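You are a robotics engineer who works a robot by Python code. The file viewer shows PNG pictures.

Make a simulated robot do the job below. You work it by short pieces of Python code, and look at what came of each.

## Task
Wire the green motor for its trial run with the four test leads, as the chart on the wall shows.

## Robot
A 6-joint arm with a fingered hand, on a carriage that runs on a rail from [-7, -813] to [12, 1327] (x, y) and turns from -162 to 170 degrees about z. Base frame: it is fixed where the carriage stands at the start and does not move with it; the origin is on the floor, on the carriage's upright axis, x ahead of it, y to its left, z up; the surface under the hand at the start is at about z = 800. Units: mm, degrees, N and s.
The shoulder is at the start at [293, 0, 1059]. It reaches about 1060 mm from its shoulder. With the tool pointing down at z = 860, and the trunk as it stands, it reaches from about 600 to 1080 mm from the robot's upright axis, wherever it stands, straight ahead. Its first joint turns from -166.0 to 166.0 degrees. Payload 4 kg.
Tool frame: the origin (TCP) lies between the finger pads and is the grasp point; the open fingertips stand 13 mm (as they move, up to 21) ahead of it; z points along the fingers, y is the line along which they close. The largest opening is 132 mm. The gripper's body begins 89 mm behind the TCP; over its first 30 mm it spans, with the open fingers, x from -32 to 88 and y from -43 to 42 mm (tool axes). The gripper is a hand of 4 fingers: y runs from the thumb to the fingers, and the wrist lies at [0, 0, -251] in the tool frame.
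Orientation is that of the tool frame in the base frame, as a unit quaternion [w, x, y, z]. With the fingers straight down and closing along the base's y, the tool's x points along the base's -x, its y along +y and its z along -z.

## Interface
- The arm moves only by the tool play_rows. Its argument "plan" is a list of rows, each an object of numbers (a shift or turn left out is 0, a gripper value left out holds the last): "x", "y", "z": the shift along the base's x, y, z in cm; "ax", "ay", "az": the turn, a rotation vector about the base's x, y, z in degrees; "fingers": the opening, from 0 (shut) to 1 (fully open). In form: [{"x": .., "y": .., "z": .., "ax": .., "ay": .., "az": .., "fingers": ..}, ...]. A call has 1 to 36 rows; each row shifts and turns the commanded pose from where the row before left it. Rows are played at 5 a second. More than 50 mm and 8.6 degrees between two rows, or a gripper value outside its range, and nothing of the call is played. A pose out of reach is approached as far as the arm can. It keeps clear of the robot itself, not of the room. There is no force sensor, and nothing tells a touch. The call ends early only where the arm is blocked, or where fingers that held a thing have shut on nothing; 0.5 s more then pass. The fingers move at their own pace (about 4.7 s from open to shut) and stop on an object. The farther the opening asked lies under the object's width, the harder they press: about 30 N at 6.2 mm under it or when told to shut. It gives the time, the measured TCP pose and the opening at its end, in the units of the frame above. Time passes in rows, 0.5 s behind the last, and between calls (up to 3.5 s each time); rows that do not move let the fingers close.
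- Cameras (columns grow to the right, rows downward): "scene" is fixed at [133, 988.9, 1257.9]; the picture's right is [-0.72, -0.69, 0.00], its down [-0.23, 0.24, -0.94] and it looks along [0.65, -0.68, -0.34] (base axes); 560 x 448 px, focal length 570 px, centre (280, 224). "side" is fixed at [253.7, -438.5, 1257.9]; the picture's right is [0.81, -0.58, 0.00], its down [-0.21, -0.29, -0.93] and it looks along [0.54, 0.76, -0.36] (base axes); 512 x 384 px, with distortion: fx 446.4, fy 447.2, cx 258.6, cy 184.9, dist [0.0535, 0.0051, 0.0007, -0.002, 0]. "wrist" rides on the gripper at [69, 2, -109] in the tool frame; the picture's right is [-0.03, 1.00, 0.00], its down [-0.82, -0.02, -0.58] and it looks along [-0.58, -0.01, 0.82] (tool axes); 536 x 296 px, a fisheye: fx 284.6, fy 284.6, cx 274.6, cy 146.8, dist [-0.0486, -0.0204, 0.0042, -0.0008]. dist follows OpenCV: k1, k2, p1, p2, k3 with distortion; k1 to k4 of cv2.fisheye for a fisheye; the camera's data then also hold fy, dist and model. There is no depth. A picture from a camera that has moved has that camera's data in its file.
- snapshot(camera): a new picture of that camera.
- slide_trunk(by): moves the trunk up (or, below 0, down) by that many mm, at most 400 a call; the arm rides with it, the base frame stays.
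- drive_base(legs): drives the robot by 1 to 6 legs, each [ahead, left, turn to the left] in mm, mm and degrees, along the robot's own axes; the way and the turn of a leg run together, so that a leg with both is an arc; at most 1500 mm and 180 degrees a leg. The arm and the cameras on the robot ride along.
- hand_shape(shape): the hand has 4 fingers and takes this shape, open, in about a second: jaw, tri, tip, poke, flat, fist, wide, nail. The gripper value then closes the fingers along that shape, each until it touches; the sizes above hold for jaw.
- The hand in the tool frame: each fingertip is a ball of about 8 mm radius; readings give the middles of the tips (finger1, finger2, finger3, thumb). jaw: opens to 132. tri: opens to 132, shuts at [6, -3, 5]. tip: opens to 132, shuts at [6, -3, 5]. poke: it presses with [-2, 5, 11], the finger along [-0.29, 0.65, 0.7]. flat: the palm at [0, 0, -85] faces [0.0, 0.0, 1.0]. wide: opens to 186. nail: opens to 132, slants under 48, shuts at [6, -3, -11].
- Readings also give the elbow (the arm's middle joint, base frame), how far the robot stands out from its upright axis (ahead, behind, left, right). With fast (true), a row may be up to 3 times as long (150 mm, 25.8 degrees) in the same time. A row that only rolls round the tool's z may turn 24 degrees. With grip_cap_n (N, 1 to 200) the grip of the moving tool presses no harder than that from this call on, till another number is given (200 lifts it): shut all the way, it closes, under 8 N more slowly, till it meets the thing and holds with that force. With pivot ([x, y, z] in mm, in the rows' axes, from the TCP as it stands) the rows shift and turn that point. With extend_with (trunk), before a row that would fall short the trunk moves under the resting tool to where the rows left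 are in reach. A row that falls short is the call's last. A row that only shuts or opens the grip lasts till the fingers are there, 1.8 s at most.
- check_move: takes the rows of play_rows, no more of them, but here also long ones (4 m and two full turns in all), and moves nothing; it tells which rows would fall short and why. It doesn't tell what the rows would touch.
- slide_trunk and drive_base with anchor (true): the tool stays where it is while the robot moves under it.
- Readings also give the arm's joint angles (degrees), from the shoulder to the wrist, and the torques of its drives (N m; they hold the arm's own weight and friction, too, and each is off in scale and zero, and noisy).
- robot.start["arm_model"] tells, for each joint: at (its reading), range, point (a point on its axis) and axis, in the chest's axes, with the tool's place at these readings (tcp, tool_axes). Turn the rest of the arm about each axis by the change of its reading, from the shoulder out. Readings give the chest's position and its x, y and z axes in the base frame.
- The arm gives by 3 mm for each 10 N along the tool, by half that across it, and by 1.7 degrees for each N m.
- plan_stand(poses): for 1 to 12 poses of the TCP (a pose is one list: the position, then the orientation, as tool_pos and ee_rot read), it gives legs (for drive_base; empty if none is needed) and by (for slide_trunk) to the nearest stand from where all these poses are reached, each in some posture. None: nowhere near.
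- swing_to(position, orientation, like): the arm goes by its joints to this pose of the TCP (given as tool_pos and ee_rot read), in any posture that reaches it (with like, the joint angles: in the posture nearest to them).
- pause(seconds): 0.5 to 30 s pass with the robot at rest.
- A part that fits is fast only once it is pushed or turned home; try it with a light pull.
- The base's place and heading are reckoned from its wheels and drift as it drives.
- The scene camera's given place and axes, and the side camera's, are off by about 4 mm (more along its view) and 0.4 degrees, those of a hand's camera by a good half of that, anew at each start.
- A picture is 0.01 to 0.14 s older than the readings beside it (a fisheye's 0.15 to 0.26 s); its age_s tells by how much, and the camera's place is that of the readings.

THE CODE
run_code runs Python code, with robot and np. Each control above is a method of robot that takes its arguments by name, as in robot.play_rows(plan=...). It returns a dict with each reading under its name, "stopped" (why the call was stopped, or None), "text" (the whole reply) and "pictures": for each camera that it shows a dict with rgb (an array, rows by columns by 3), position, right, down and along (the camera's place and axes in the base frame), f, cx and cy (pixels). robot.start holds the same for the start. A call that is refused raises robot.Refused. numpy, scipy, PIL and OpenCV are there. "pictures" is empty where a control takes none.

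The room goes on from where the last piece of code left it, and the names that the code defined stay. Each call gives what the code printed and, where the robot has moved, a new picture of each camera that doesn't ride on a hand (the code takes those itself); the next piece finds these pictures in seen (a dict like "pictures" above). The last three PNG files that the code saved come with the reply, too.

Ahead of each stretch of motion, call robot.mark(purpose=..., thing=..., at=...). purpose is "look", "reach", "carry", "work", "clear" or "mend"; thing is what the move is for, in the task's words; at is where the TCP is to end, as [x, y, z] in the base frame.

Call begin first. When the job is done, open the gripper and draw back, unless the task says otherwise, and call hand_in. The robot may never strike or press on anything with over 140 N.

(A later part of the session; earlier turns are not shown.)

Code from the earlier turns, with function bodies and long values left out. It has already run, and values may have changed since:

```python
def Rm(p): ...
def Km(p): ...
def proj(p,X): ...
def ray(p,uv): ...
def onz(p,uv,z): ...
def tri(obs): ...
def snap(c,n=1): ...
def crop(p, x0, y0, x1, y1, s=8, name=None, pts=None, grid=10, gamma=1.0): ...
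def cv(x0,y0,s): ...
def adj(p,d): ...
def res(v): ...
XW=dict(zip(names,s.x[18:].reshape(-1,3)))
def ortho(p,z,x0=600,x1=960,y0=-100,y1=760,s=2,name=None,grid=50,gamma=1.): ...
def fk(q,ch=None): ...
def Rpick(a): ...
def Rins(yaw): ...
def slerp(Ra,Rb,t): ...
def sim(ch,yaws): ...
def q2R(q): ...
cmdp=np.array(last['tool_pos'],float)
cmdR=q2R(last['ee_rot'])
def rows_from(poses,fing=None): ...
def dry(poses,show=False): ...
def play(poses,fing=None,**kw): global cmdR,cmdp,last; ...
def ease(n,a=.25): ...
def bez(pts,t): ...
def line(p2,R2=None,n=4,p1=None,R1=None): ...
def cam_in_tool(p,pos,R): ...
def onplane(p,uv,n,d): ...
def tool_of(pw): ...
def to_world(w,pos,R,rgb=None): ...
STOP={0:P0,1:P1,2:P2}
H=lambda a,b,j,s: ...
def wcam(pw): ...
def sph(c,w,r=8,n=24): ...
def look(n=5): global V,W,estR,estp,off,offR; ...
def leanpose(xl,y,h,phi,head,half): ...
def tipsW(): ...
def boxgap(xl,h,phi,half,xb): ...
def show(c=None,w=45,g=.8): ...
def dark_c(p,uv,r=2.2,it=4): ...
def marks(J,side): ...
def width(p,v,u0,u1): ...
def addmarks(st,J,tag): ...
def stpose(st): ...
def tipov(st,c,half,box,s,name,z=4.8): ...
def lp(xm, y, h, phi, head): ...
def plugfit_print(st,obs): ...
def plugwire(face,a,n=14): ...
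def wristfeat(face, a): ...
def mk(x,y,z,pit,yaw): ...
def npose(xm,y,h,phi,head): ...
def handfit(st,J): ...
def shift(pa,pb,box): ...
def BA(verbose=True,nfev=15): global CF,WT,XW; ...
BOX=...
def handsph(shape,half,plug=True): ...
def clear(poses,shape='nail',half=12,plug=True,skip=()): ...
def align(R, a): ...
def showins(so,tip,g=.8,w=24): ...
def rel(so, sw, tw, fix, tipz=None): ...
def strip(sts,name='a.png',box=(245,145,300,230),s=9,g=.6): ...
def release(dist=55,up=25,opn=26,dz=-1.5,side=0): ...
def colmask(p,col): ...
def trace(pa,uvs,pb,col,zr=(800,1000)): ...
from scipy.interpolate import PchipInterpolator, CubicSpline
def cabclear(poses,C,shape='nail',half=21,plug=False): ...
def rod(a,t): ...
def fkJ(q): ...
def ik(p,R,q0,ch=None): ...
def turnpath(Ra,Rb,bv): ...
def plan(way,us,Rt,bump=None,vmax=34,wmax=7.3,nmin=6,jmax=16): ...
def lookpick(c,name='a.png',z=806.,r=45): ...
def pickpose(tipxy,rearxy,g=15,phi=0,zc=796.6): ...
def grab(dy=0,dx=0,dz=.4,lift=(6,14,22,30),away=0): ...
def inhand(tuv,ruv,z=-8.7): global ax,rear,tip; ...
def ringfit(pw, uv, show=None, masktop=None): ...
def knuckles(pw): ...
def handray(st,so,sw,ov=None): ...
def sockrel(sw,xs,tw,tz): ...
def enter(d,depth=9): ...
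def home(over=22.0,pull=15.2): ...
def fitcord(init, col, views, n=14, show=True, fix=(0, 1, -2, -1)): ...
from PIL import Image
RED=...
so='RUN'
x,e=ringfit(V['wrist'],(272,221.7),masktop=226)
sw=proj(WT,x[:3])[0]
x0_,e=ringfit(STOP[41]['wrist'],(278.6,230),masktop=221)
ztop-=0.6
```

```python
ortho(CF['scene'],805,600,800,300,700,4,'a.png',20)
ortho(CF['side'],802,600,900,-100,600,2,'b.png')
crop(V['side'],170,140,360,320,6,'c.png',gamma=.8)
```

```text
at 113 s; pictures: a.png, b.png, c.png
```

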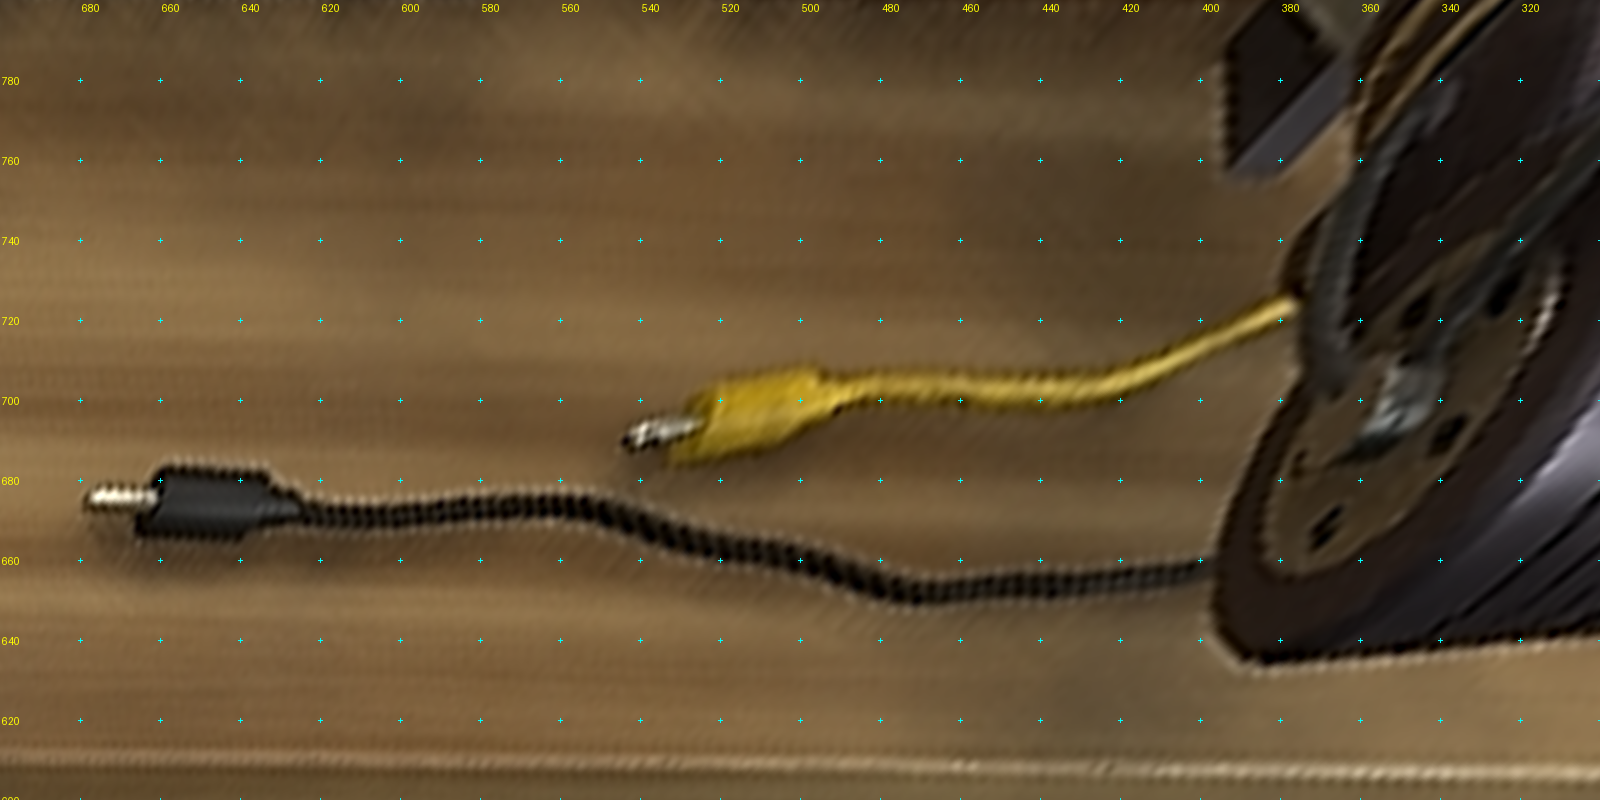

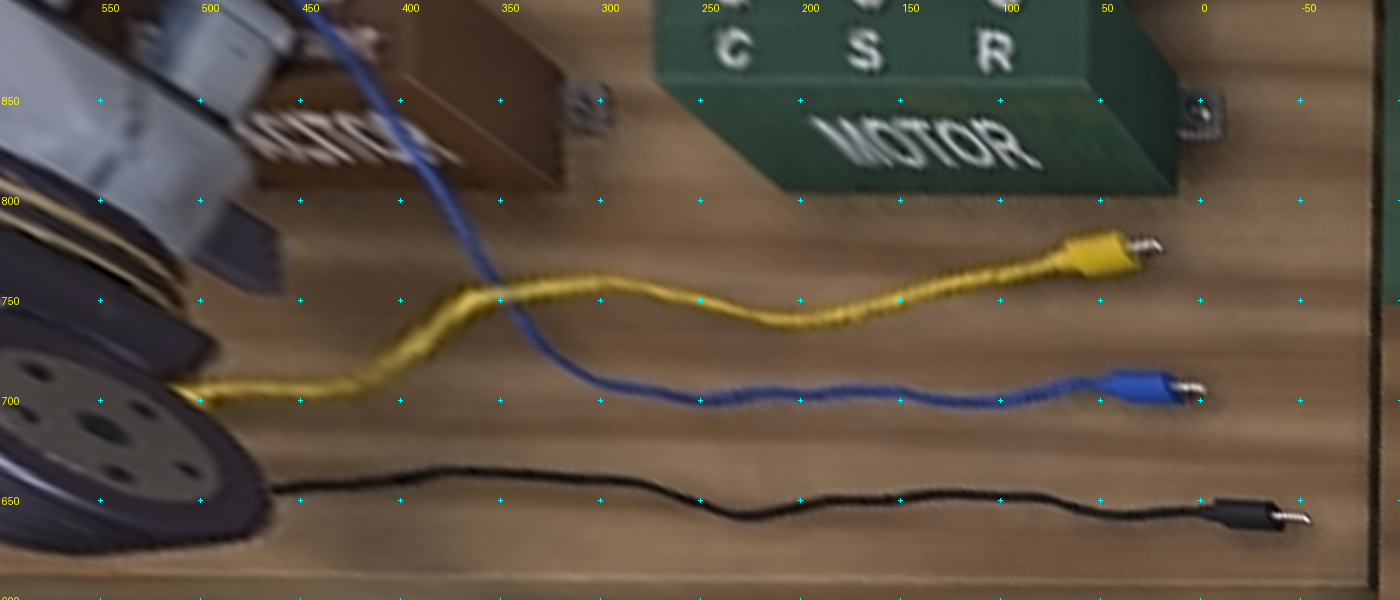

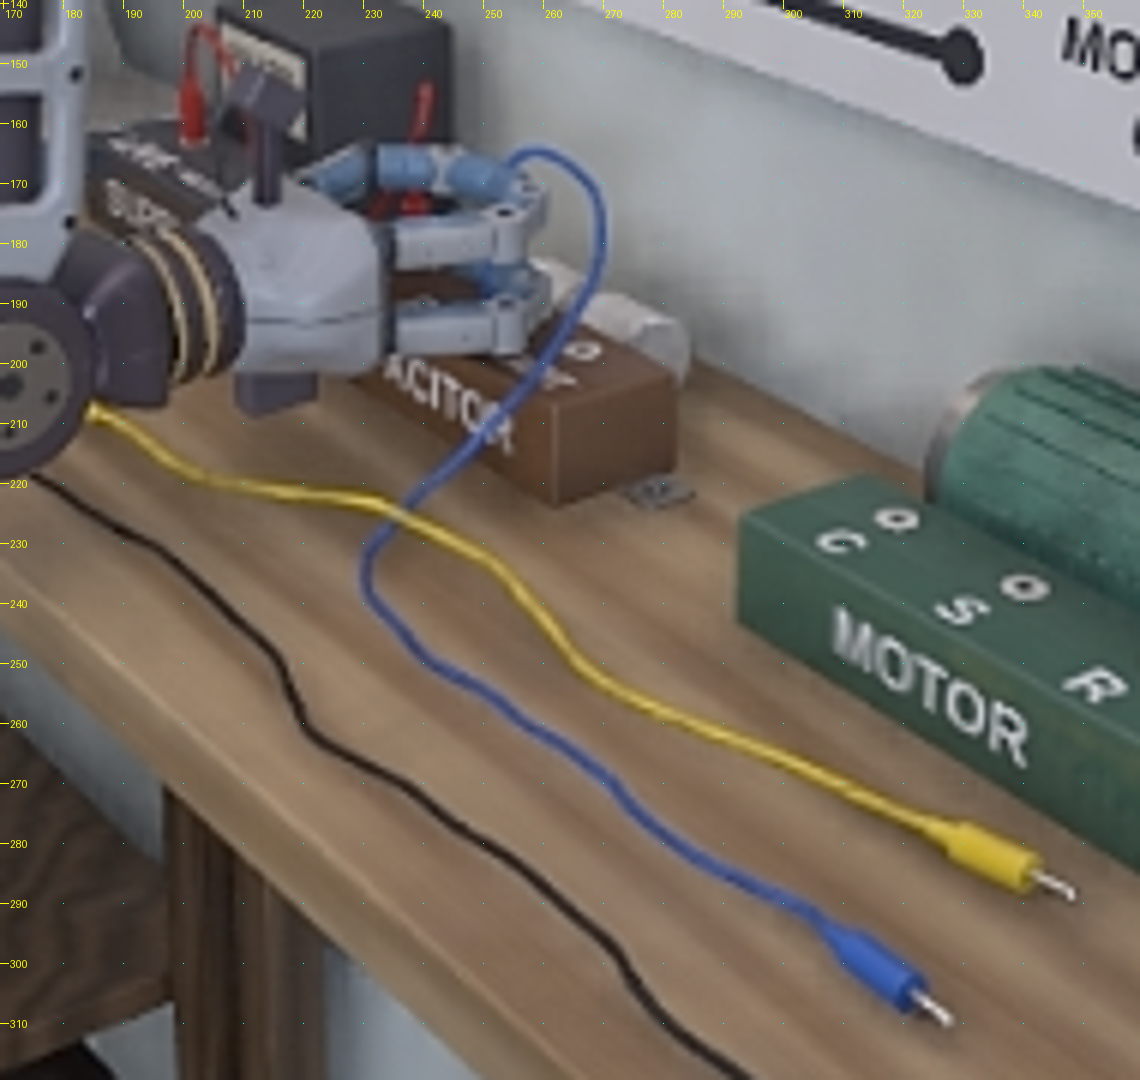

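```python
def leave(way,us,Rt,dz=-1.8,hold=4,**kw):
    global cmdp
    keep=cmdp.copy(); b=cmdp+[0,0,dz]; cmdp=b
    try: P=plan(way,us,Rt,**kw)
    finally: cmdp=keep
    return [(b,cmdR)]*hold+P
hov=np.array([704,496,826.])
poses=leave([[810,419,890],[730,445,895],[706,488,858],hov],[.03,.42,.9,1],Rpick(101))
rows=dry(poses,True); clear(poses,half=20,plug=False); cabclear(poses,RED,half=20); print(robot.check_move(plan=rows)['text'])
```

```text
bump -0.4
rows 25 maxstep mm 29.6 deg 6.8 jstep [ 4.  4.  4. 13.  8. 11.] margin [115.  61.   4.  11.  16.  12.] end [ -31.   33.  119.    0.   28. -160.]
[863. 420. 880.] [ 1.    0.02 -0.  ] [-0.    0.02 -1.  ] [ -28.   57.  132. -153.   98.  -85.]
[863. 420. 880.] [ 1.    0.02 -0.  ] [-0.    0.02 -1.  ] [ -28.   57.  132. -153.   98.  -85.]
[863. 420. 880.] [ 1.    0.02 -0.  ] [-0.    0.02 -1.  ] [ -28.   57.  132. -153.   98.  -85.]
[863. 420. 880.] [ 1.    0.02 -0.  ] [-0.    0.02 -1.  ] [ -28.   57.  132. -153.   98.  -85.]
[855. 419. 882.] [ 1.    0.02 -0.  ] [-0.    0.02 -1.  ] [ -29.   56.  133. -152.   98.  -84.]
[833. 419. 887.] [ 1.    0.   -0.02] [-0.02  0.03 -1.  ] [ -31.   55.  137. -149.   99.  -82.]
[803. 419. 891.] [ 1.   -0.03 -0.06] [-0.06  0.07 -1.  ] [ -35.   53.  140. -143.   97.  -78.]
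[785. 422. 892.] [ 0.99 -0.09 -0.14] [-0.13  0.13 -0.98] [ -39.   49.  142. -137.   90.  -75.]
[771. 426. 893.] [ 0.97 -0.14 -0.22] [-0.19  0.2  -0.96] [ -43.   46.  143. -130.   83.  -74.]
[758. 430. 894.] [ 0.94 -0.19 -0.3 ] [-0.24  0.27 -0.93] [ -45.   42.  142. -124.   75.  -74.]
[747. 435. 894.] [ 0.9  -0.23 -0.37] [-0.28  0.35 -0.89] [ -47.   39.  142. -118.   68.  -74.]
[738. 440. 895.] [ 0.85 -0.27 -0.45] [-0.31  0.43 -0.85] [ -49.   36.  140. -112.   62.  -76.]
[730. 445. 895.] [ 0.8  -0.29 -0.52] [-0.33  0.51 -0.79] [ -49.   33.  139. -106.   56.  -78.]
[725. 451. 893.] [ 0.74 -0.3  -0.6 ] [-0.34  0.59 -0.73] [ -49.   31.  137. -100.   50.  -80.]
[720. 457. 890.] [ 0.68 -0.3  -0.67] [-0.35  0.66 -0.66] [-48.  29. 135. -93.  45. -83.]
[717. 463. 886.] [ 0.61 -0.29 -0.73] [-0.35  0.73 -0.58] [-47.  28. 133. -87.  40. -87.]
[714. 469. 881.] [ 0.54 -0.27 -0.8 ] [-0.35  0.79 -0.5 ] [-46.  27. 131. -79.  36. -93.]
[712. 474. 876.] [ 0.47 -0.24 -0.85] [-0.34  0.84 -0.42] [ -44.   27.  130.  -70.   32. -100.]
[709. 479. 871.] [ 0.39 -0.2  -0.9 ] [-0.33  0.88 -0.34] [ -42.   27.  128.  -59.   29. -109.]
[708. 483. 866.] [ 0.31 -0.17 -0.94] [-0.31  0.91 -0.26] [ -40.   27.  126.  -47.   27. -119.]
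[706. 487. 861.] [ 0.23 -0.13 -0.96] [-0.29  0.94 -0.19] [ -37.   28.  124.  -34.   26. -130.]
[705. 490. 853.] [ 0.16 -0.08 -0.98] [-0.26  0.96 -0.12] [ -35.   29.  122.  -21.   26. -141.]
[705. 493. 844.] [ 0.07 -0.04 -1.  ] [-0.23  0.97 -0.06] [ -33.   30.  120.   -9.   27. -152.]
[704. 495. 833.] [ 0.01 -0.01 -1.  ] [-0.2   0.98 -0.01] [ -32.   32.  119.   -2.   28. -158.]
[704. 496. 826.] [ 0.  0. -1.] [-0.19  0.98  0.  ] [ -31.   33.  119.    0.   28. -160.]
clear 8.0cap44 8.0cap44 8.0cap44 8.0cap44 10.1cap44 16.1cap40 25.3cap34 40.0cap34 52.1cap51 62.9cap51 65.4tab39 66.5tab39 67.7tab39 67.5tab39 66.1tab39 64.4tab39 62.8tab39 61.3tab39 60.1tab39 58.8tab34 55.8tab34 50.8tab34 44.2tab34 35.5tab34 28.5tab0
cord [7, 7, 7, 7, 11, 7, 1, 6, 9, 12, 14, 16, 19, 21, 19, 16, 13, 11, 8, 5, 1, -6, -3, 0, -2]
every row is in reach
fingertips at the last pose, as now bent (base frame): [[701.0, 477.0, 836.0], [689.0, 512.0, 837.0], [709.0, 516.0, 837.0], [713.0, 480.0, 836.0]]
at 113 s; pictures: scene, side
```

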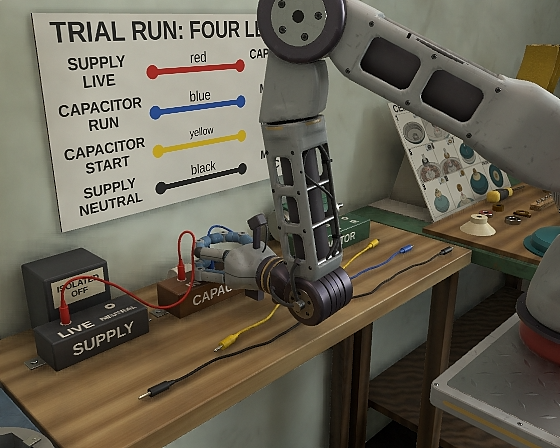

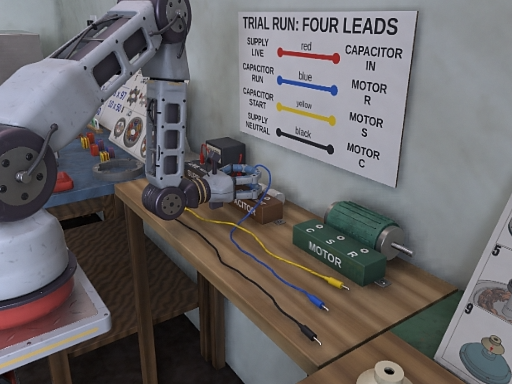

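```python
e=np.array([808,418,889.])
robot.mark(purpose='clear',thing='blue plug in CAPACITOR RUN',at=e.tolist())
poses=leave([e],[1],cmdR,bump=0,nmin=5); play(poses,22/132)
robot.mark(purpose='reach',thing='left plug of the yellow test lead',at=[704.,496.,797.])
poses=plan([[730,440,895],[703,486,858],hov],[.42,.9,1],Rpick(101)); dry(poses); clear(poses,half=20,plug=False)
play(poses+[poses[-1]]*2,grip_cap_n=5); look(6); lookpick([700,510]); crop(V['wrist'],0,0,536,296,2,'c.png',grid=0,gamma=.8)
```

```text
t 115.6 stopped None cmd [808. 418. 889.] meas-cmd [-1.8 -0.3  0.8] rot [-0.01  0.15  0.3 ] open 23.1
  tips [[17.5, 19.1, -11.3], [-18.0, 18.8, -10.7], [-17.7, -19.0, -10.7], [18.8, -18.1, -12.0]] 
  q [-32.7, 56.2, 0.0, 140.1, -147.7, 103.7, -80.1] tau [-0.34, -22.76, -0.76, 0.04, 0.34, 1.19, -0.08]
bump -0.4
rows 20 maxstep mm 13.6 deg 6.8 jstep [ 3.  4.  2. 13.  8. 11.] margin [115.  62.   4.  16.  11.  12.] end [ -31.   33.  119.    0.   28. -160.]
clear 23.5cap34 31.5cap34 44.1cap51 55.5cap51 65.1tab39 65.7tab39 66.5tab39 67.5tab39 67.0tab39 65.5tab39 63.9tab39 62.3tab39 61.0tab39 59.7tab39 58.4tab34 55.4tab34 50.4tab34 44.0tab34 35.5tab34 28.5tab0
t 120.1 stopped None cmd [704. 496. 826.] meas-cmd [-1.7 -0.4 -0.9] rot [ 0.02 -0.16 -0.13] open 23.0
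  tips [[17.5, 19.1, -11.3], [-18.0, 18.8, -10.7], [-17.7, -19.0, -10.7], [18.8, -18.1, -12.0]] 
  q [-31.5, 33.5, 0.0, 119.0, -0.1, 27.4, -159.3] tau [-0.34, -21.77, -0.57, -5.24, 0.04, -0.1, -0.01]
stop 46 est [703.44 497.68 825.09] off [ 0.56 -1.68  0.91] rotoff [-0.1   0.12  0.26]
ortho: x= 745 -Y/10, y= 570 -X/10
at 120 s; pictures: scene, side, a.png, c.png
```

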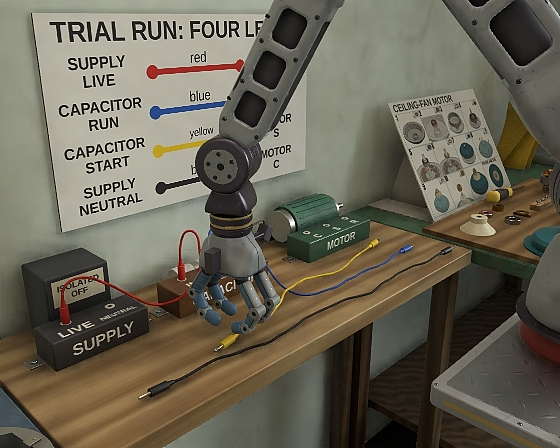

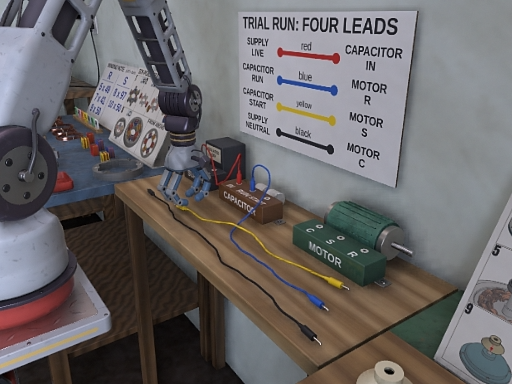

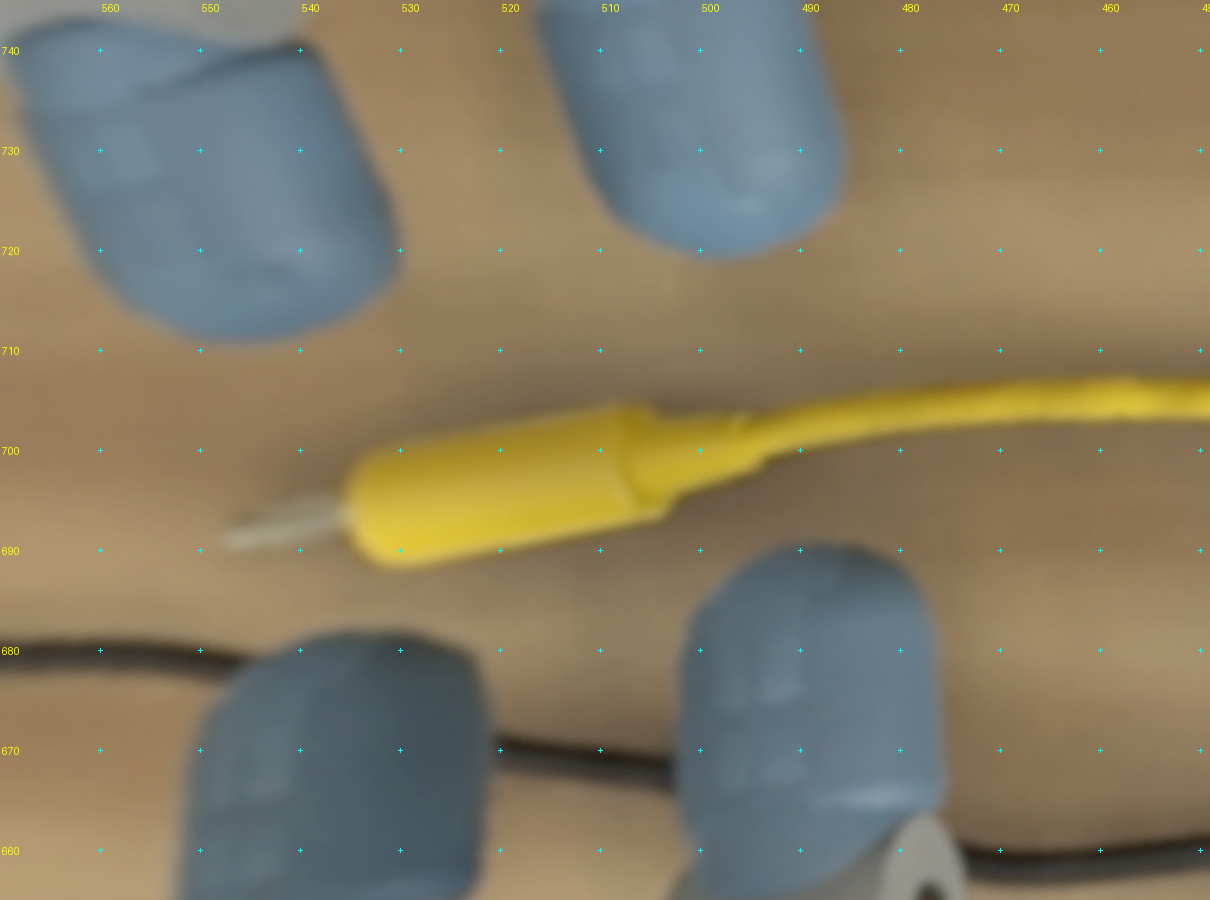

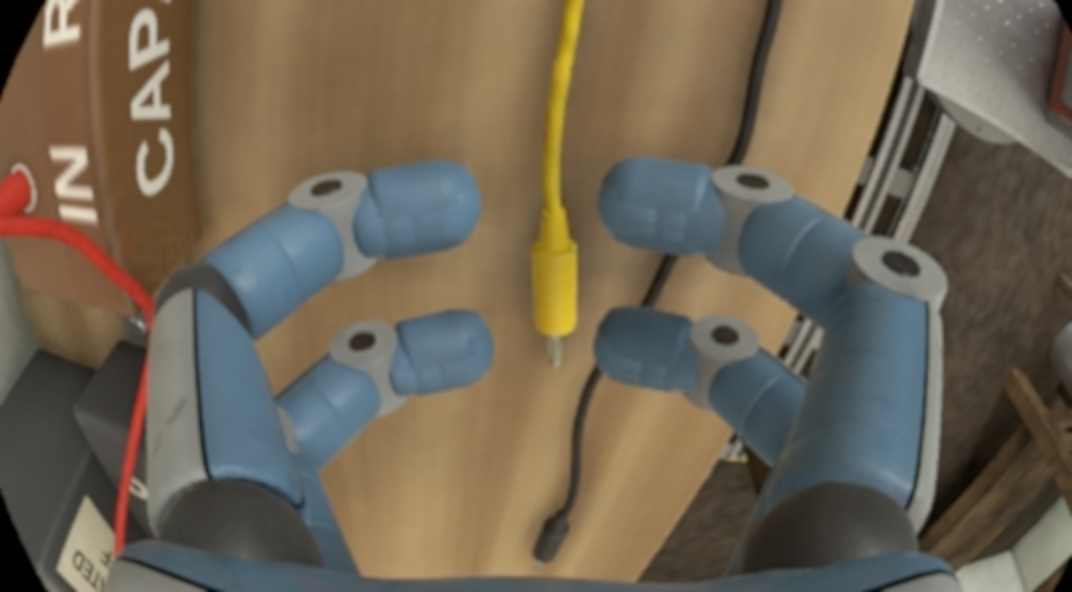

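```python
p,R=pickpose((691,547.5),(699,505.5),15); p=p+[1.0,0,0]
poses=plan([p+[0,0,16],p],[1,1],R,0,vmax=8); dry(poses)
robot.mark(purpose='reach',thing='left plug of the yellow test lead',at=p.tolist())
play(poses+[poses[-1]]*2,18/132); look(6); show()
```

```text
len 42.7551166528639 head 100.78429786756261 tcp [700.27 498.85 796.6 ]
rows 7 maxstep mm 6.1 deg 0.1 jstep [0. 1. 0. 0. 1. 0.] margin [132.  81.  28. 164.  87.  12.] end [ -32.   37.  119.   -0.   25. -160.]
t 122.3 stopped None cmd [701.82 497.16 796.6 ] meas-cmd [-0.72 -0.16  0.7 ] rot [ 0.11 -0.28 -0.17] open 17.9
  tips [[18.6, 17.1, -11.3], [-18.0, 17.0, -10.7], [-18.0, -16.5, -11.2], [18.8, -17.1, -11.3]] 
  q [-31.8, 36.7, 0.0, 119.3, -0.2, 23.9, -159.0] tau [0.16, -21.59, -0.73, -4.4, 0.16, 0.06, -0.08]
stop 47 est [700.5  499.63 796.62] off [ 1.33 -2.46 -0.02] rotoff [-0.05  0.25  0.34]
at 122 s; pictures: scene, side, a.png, b.png, c.png
```

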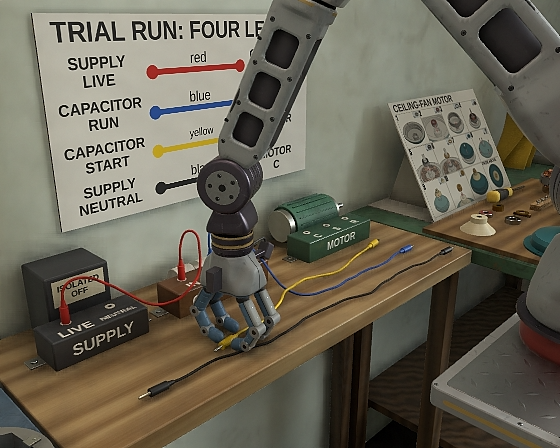

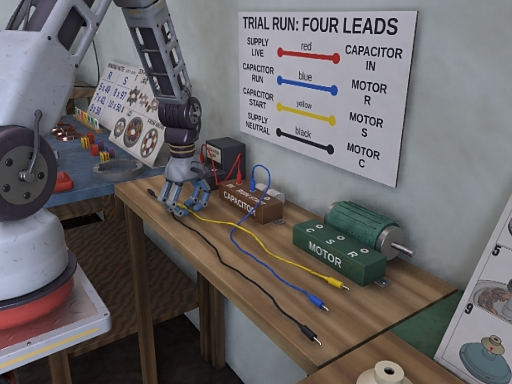

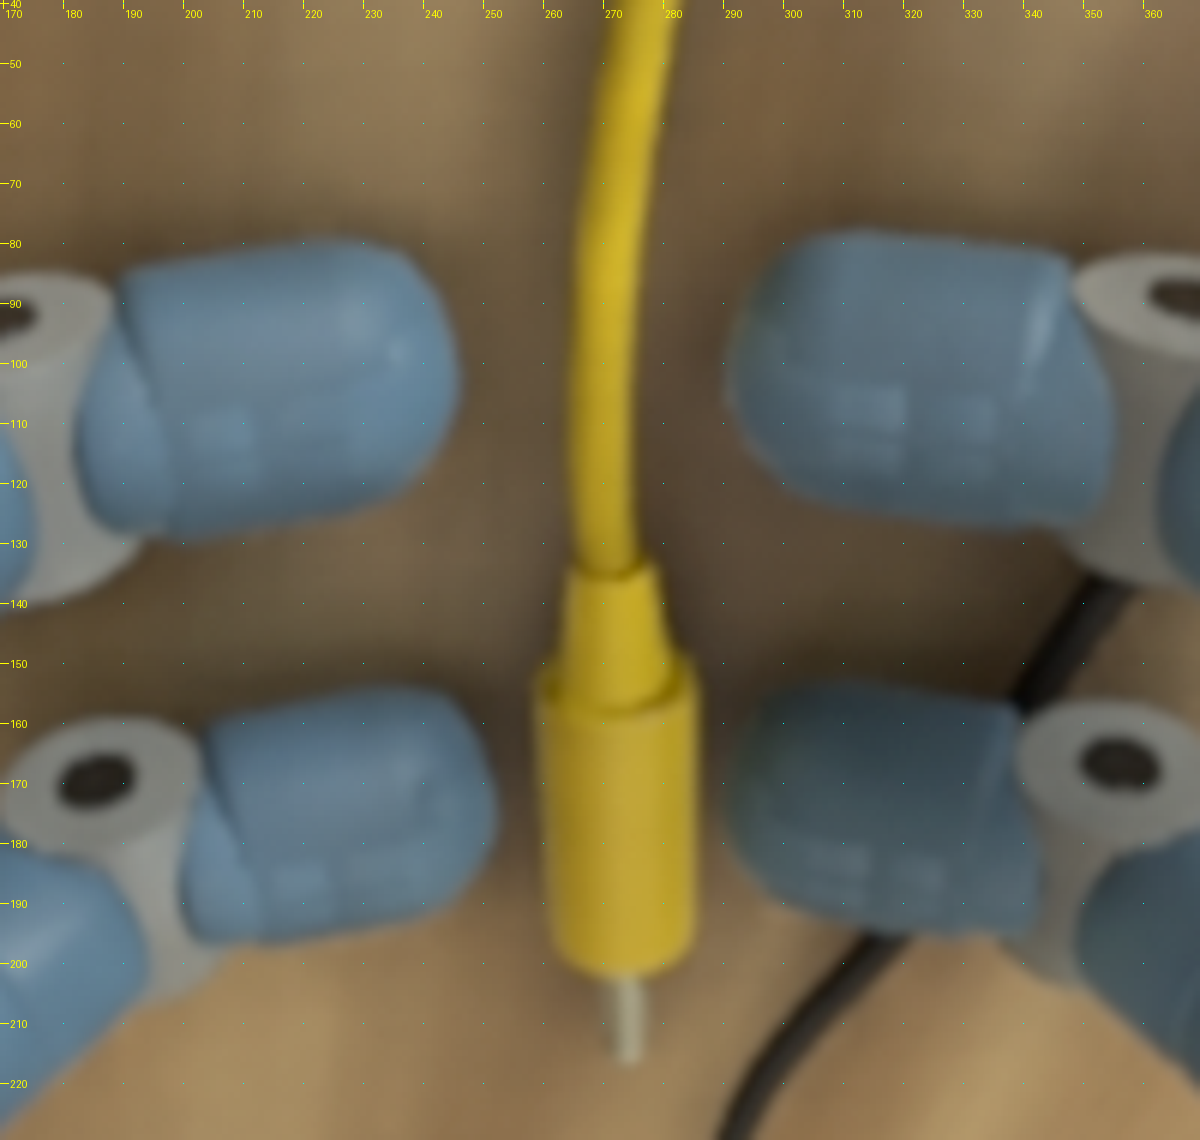

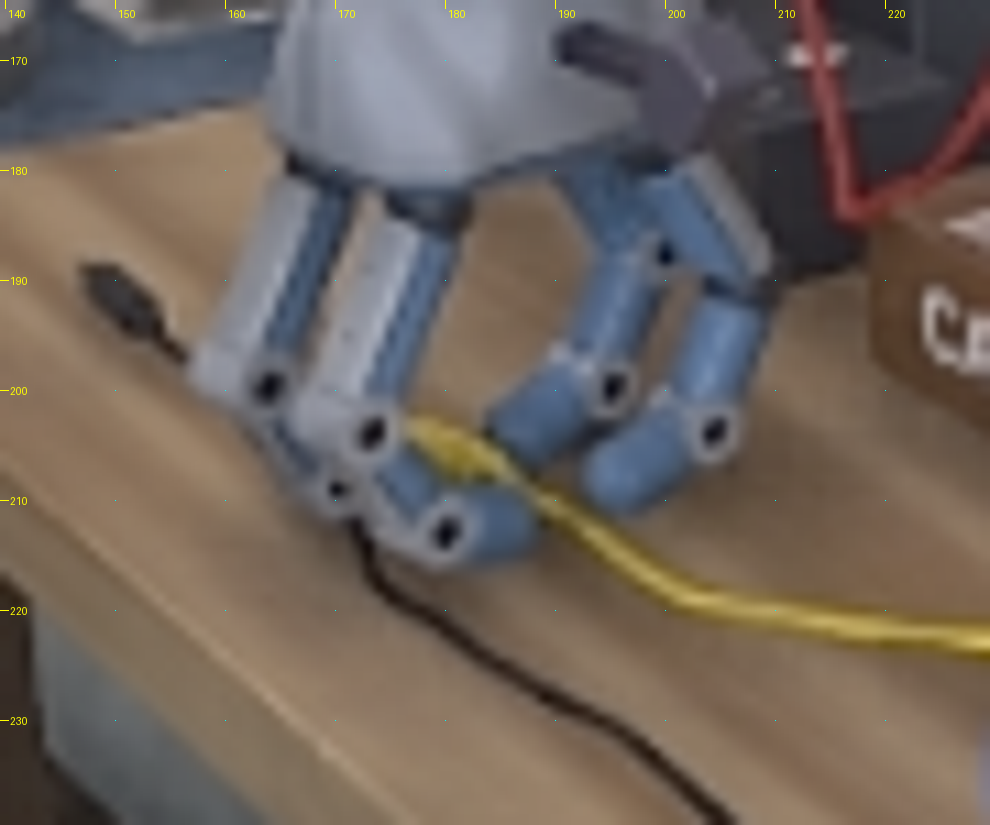

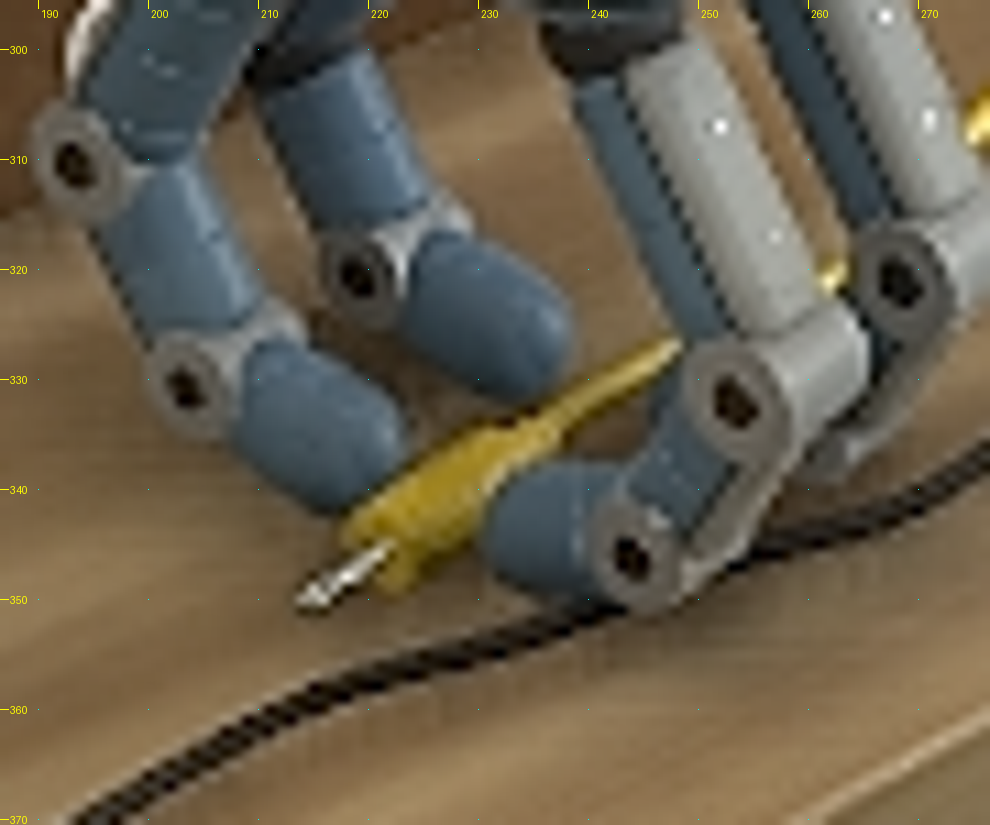

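```python
so='START'
robot.mark(purpose='carry',thing='left plug of the yellow test lead, to CAPACITOR START',at=[float(v) for v in XW[so]+[9,0,64]])
poses=grab(0.5,0.6); play(poses+[poses[-1]],0.0,grip_cap_n=5); look(6); show(); crop(V['side'],170,140,360,320,6,'b.png',gamma=.8); crop(V['scene'],170,205,420,345,6,'c.png',gamma=.8)
```

```text
t 126.2 stopped None cmd [701.45 496.48 827.  ] meas-cmd [-1.05 -0.88 -1.2 ] rot [-0.15 -0.07 -0.17] open 1.2
  tips [[18.1, 6.5, -9.9], [-18.3, 11.9, -11.2], [-17.5, -11.4, -11.4], [18.7, -7.5, -9.9]] 
  q [-31.8, 33.2, 0.0, 119.0, -0.4, 28.1, -158.7] tau [-0.24, -21.02, -0.44, -5.31, 0.06, -0.03, -0.04]
stop 48 est [700.52 498.96 826.38] off [ 0.93 -2.48  0.62] rotoff [ 0.19 -0.01  0.35]
at 126 s; pictures: scene, side, a.png, b.png, c.png
```

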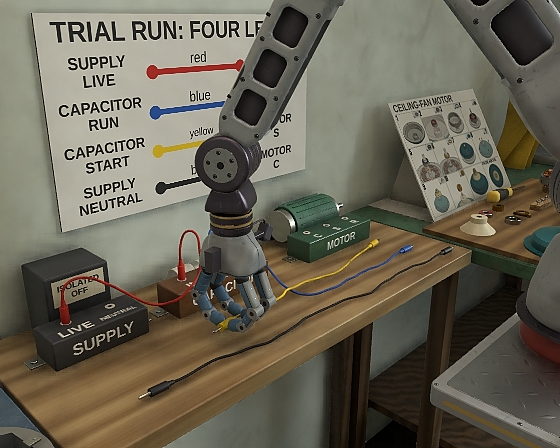

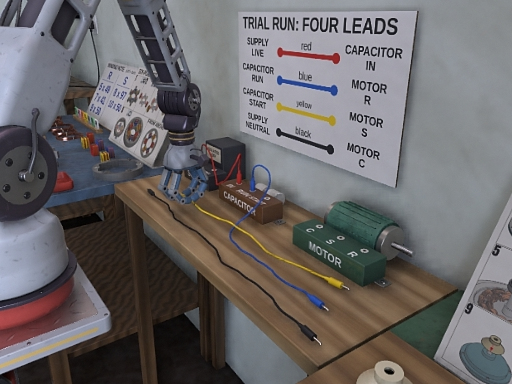

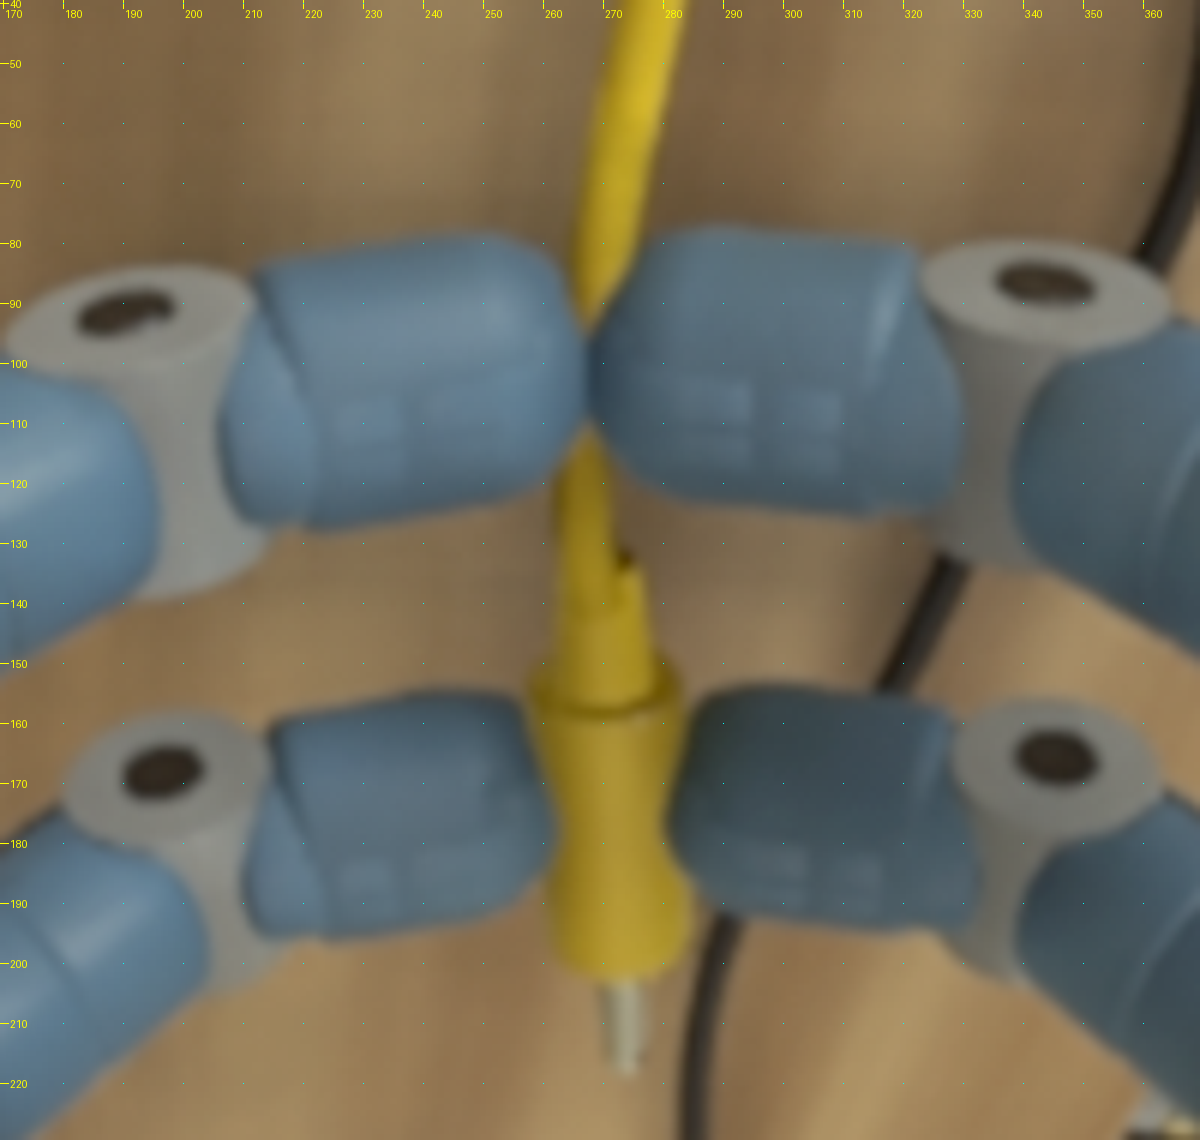

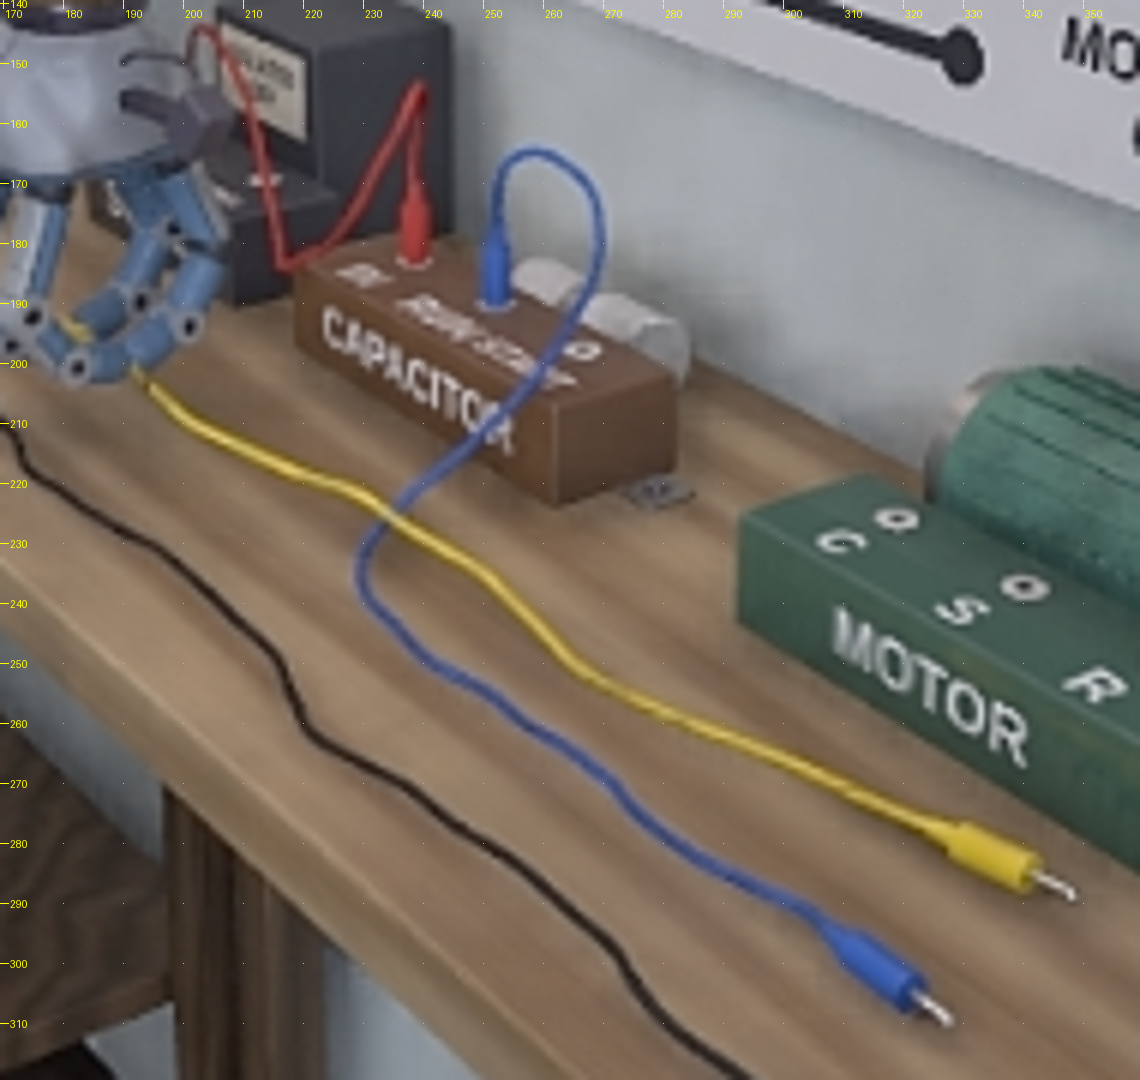

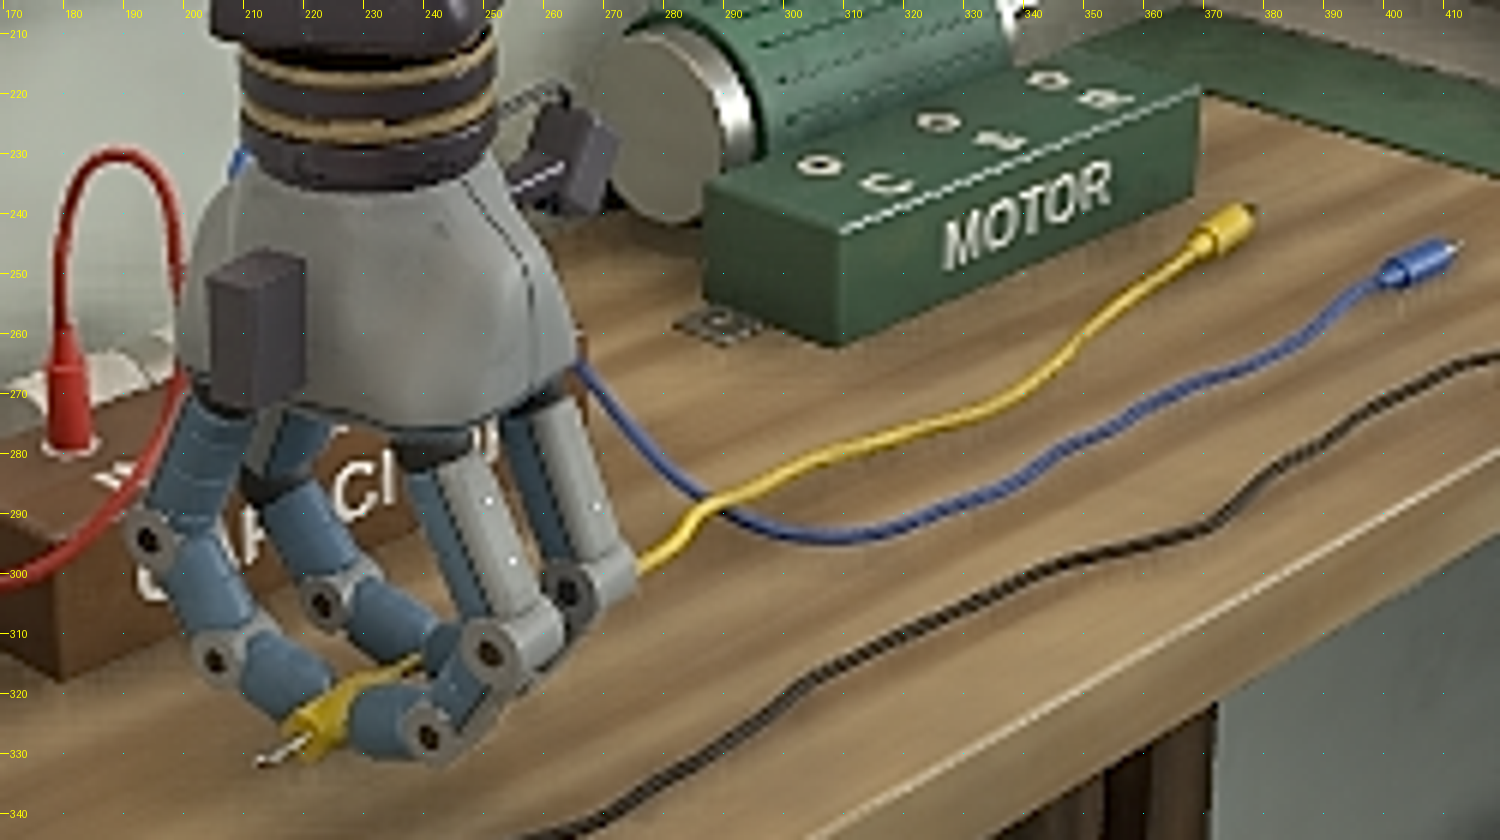

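```python
inhand((274,217.5),(270.3,154))
ps=dict(CF['side'],rgb=STOP[48]['side']['rgb']); w45=wcam(STOP[45]['wrist']); pc=dict(CF['scene'],rgb=STOP[48]['scene']['rgb'])
print('wrist->side'); A=trace(w45,[(276,70),(295,56),(320,53),(350,60),(380,80),(403,104)],ps,'blue',(880,945))
print('scene->side'); B=trace(pc,[(267,266),(275,277),(283,285),(297,293),(312,294),(335,287),(360,273)],ps,'blue',(798,880))
Image.fromarray(np.hstack([np.array(crop(STOP[s]['scene'],190,205,300,305,5,None,gamma=.8)) for s in (45,46,47)])).save('a.png')
```

```text
tip [-51.     0.67  -8.7 ] rear [-7.94 -0.02 -8.7 ]
wrist->side
[857. 417. 908.] 0.08
[864. 409. 911.] 0.08
[857. 400. 914.] 0.1
[839. 392. 918.] 0.07
[863. 372. 901.] 0.04
[821. 379. 910.] 0.08
scene->side
[792. 336. 839.] 0.03
[771. 337. 825.] 0.04
[679. 413. 868.] 0.04
[727. 328. 806.] 0.02
[711. 307. 802.] 0.03
[703. 253. 799.] 0.06
[702. 180. 803.] 0.08
at 126 s; pictures: a.png
```

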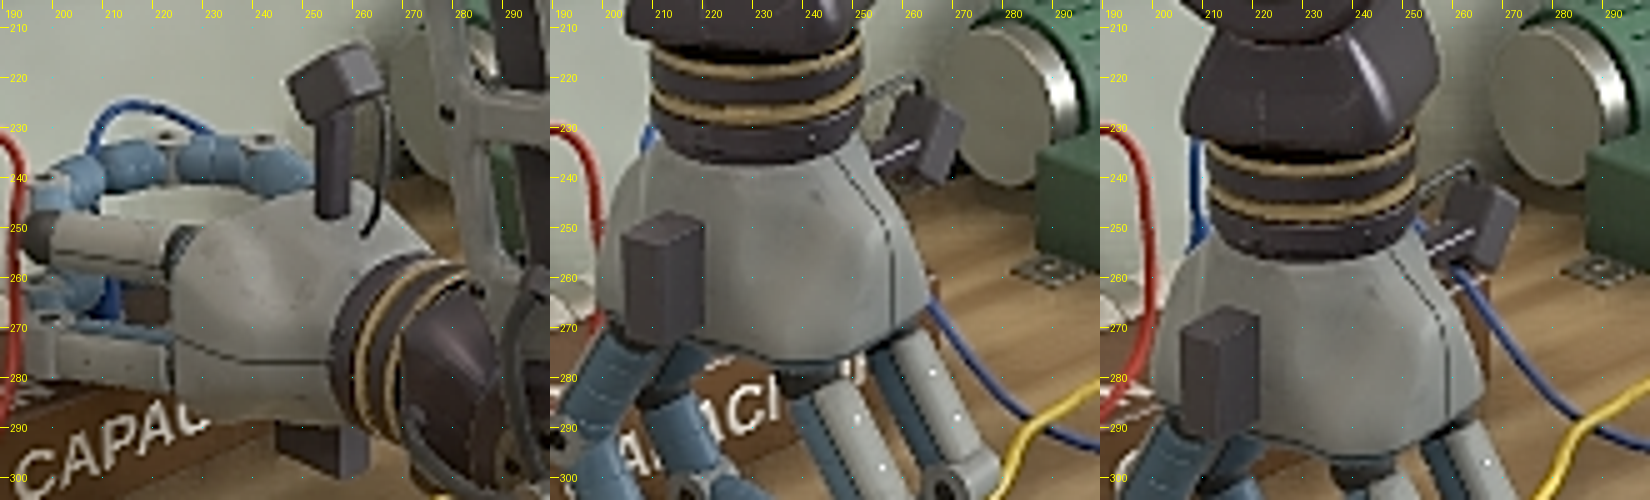

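```python
from scipy.optimize import minimize
import time
def resamp(C,h):
    C=np.array(C,float); s=np.r_[0,np.cumsum(np.linalg.norm(np.diff(C,axis=0),axis=1))]; X=PchipInterpolator(s,C)(np.linspace(0,s[-1],400))
    s=np.r_[0,np.cumsum(np.linalg.norm(np.diff(X,axis=0),axis=1))]; n=int(round(s[-1]/h)); return np.array([np.interp(np.linspace(0,s[-1],n+1),s,X[:,k]) for k in range(3)]).T
def simrod(C0,poses,L=72,mu=.6,mplug=350,My=.004,h=14,sub=2,clampend=False):
    X=resamp(C0,h); n=len(X); h=np.linalg.norm(np.diff(X,axis=0),axis=1).mean(); EI=L**3
    m=np.full(n,h); kb=np.full(n-2,EI/h**3)
    if not clampend: m[-3:]+=mplug/3; kb[-2:]*=20
    K0=np.diff(X,2,axis=0); K0*=np.minimum(1,My*h*h/(np.linalg.norm(K0,axis=1)+1e-9))[:,None]
    ks=400.; kc=200.; boxes=[(np.array(lo,float),np.array(hi,float)) for k,(lo,hi) in BOX.items() if k[:3]!='tab']
    out=[X.copy()]; pp=[]
    for (p0,R0),(p1,R1) in zip(poses[:-1],poses[1:]): pp+=[(p0+(p1-p0)*t,slerp(R0,R1,t)) for t in np.arange(1,sub+1)/sub]
    e=n-2 if clampend else n
    for p,R in pp:
        Xo=X.copy(); N=kc*np.clip(802.3-Xo[:,2],0,None); N=np.minimum(N,m*4) if len(out)>1 else m*(Xo[:,2]<804)
        X[0]=p+R@[4,0,-8]; X[1]=p+R@[4+h,0,-7]
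        def f(v):
            X[2:e]=v.reshape(-1,3); G=np.zeros_like(X); d=np.diff(X,axis=0); l=np.linalg.norm(d,axis=1); E=.5*ks*((l-h)**2).sum(); g=ks*((l-h)/l)[:,None]*d; G[1:]+=g; G[:-1]-=g
            k=np.diff(d,axis=0)-K0; E+=.5*(kb*(k*k).sum(1)).sum(); g=kb[:,None]*k; G[2:]+=g; G[1:-1]-=2*g; G[:-2]+=g
            E+=m@(X[:,2]-800); G[:,2]+=m; c=np.clip(802.3-X[:,2],0,None); E+=.5*kc*c@c; G[:,2]-=kc*c
            for lo,hi in boxes:
                q=X-np.clip(X,lo+6,hi-6); r=np.linalg.norm(q,axis=1)+1e-9; c=np.clip(8-r,0,None); E+=.5*kc*c@c; G-=kc*(c/r)[:,None]*q
            u=(X-Xo)[:,:2]; r=np.sqrt((u*u).sum(1)+.01); E+=mu*N@r; G[:,:2]+=(mu*N/r)[:,None]*u
            u=X-Xo; E+=.01*(u*u).sum(); G+=.02*u
            return E,G[2:e].ravel()
        X[2:e]=minimize(f,X[2:e].ravel(),jac=True,method='L-BFGS-B',options=dict(maxiter=500,maxcor=25)).x.reshape(-1,3)
        k=np.diff(X,2,axis=0); K0=K0+.5*(k-np.diff(Xo,2,axis=0)); K0*=np.minimum(1,My*h*h/(np.linalg.norm(K0,axis=1)+1e-9))[:,None]
        out.append(X.copy())
    return out
def fake(p,R,way,us,Rt,bump):
    global cmdp,cmdR
    k=(cmdp,cmdR); cmdp,cmdR=np.array(p,float),R
    try: return [(cmdp,cmdR)]+plan(way,us,Rt,bump)
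    finally: cmdp,cmdR=k
pb=fake([717,590,827],Rpick(96),[[706,520,860],[760,424,908],[856,419,910]],[.25,.8,1],Rins(1),-.4); pb+=[(pb[-1][0]-[0,0,z],pb[-1][1]) for z in (15,31)]
B0=[[717,586,835],[718,540,828],[720,450,806],[720,385,802],[702,320,802],[710,200,802],[700,110,802],[702,49,802],[702,13,802]]
BLUE=np.array([[847,418.6,845],[847,418,881],[850,405,912],[852,385,912],[848,355,895],[825,338,865],[792,336,839],[771,337,825],[727,328,806],[711,307,802],[701,253,802],[703,180,802],[699,110,802],[702,49,805],[702,13,806]],float)
ims=[]
for L in (55,72):
    t=time.time(); o=simrod(B0,pb,L=L); print(time.time()-t,np.round(o[-1][::3]).astype(int).tolist())
    ims.append(np.array(crop(ps,190,140,350,320,5,None,gamma=.8,pts=proj(ps,o[-1]))))
Image.fromarray(np.hstack(ims)).save('a.png')
```

```text
5.037472486495972 [[848, 419, 883], [828, 428, 906], [796, 435, 880], [771, 426, 846], [748, 403, 819], [726, 371, 804], [705, 334, 802], [695, 293, 802], [703, 252, 802], [710, 210, 802], [707, 168, 802], [701, 126, 802], [701, 83, 802], [702, 41, 802]]
5.875869512557983 [[848, 419, 883], [831, 424, 913], [793, 429, 900], [762, 421, 871], [739, 401, 842], [722, 370, 818], [708, 333, 805], [695, 293, 802], [690, 251, 802], [697, 209, 802], [703, 167, 802], [702, 125, 802], [701, 83, 802], [702, 41, 802]]
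at 126 s; pictures: a.png
```

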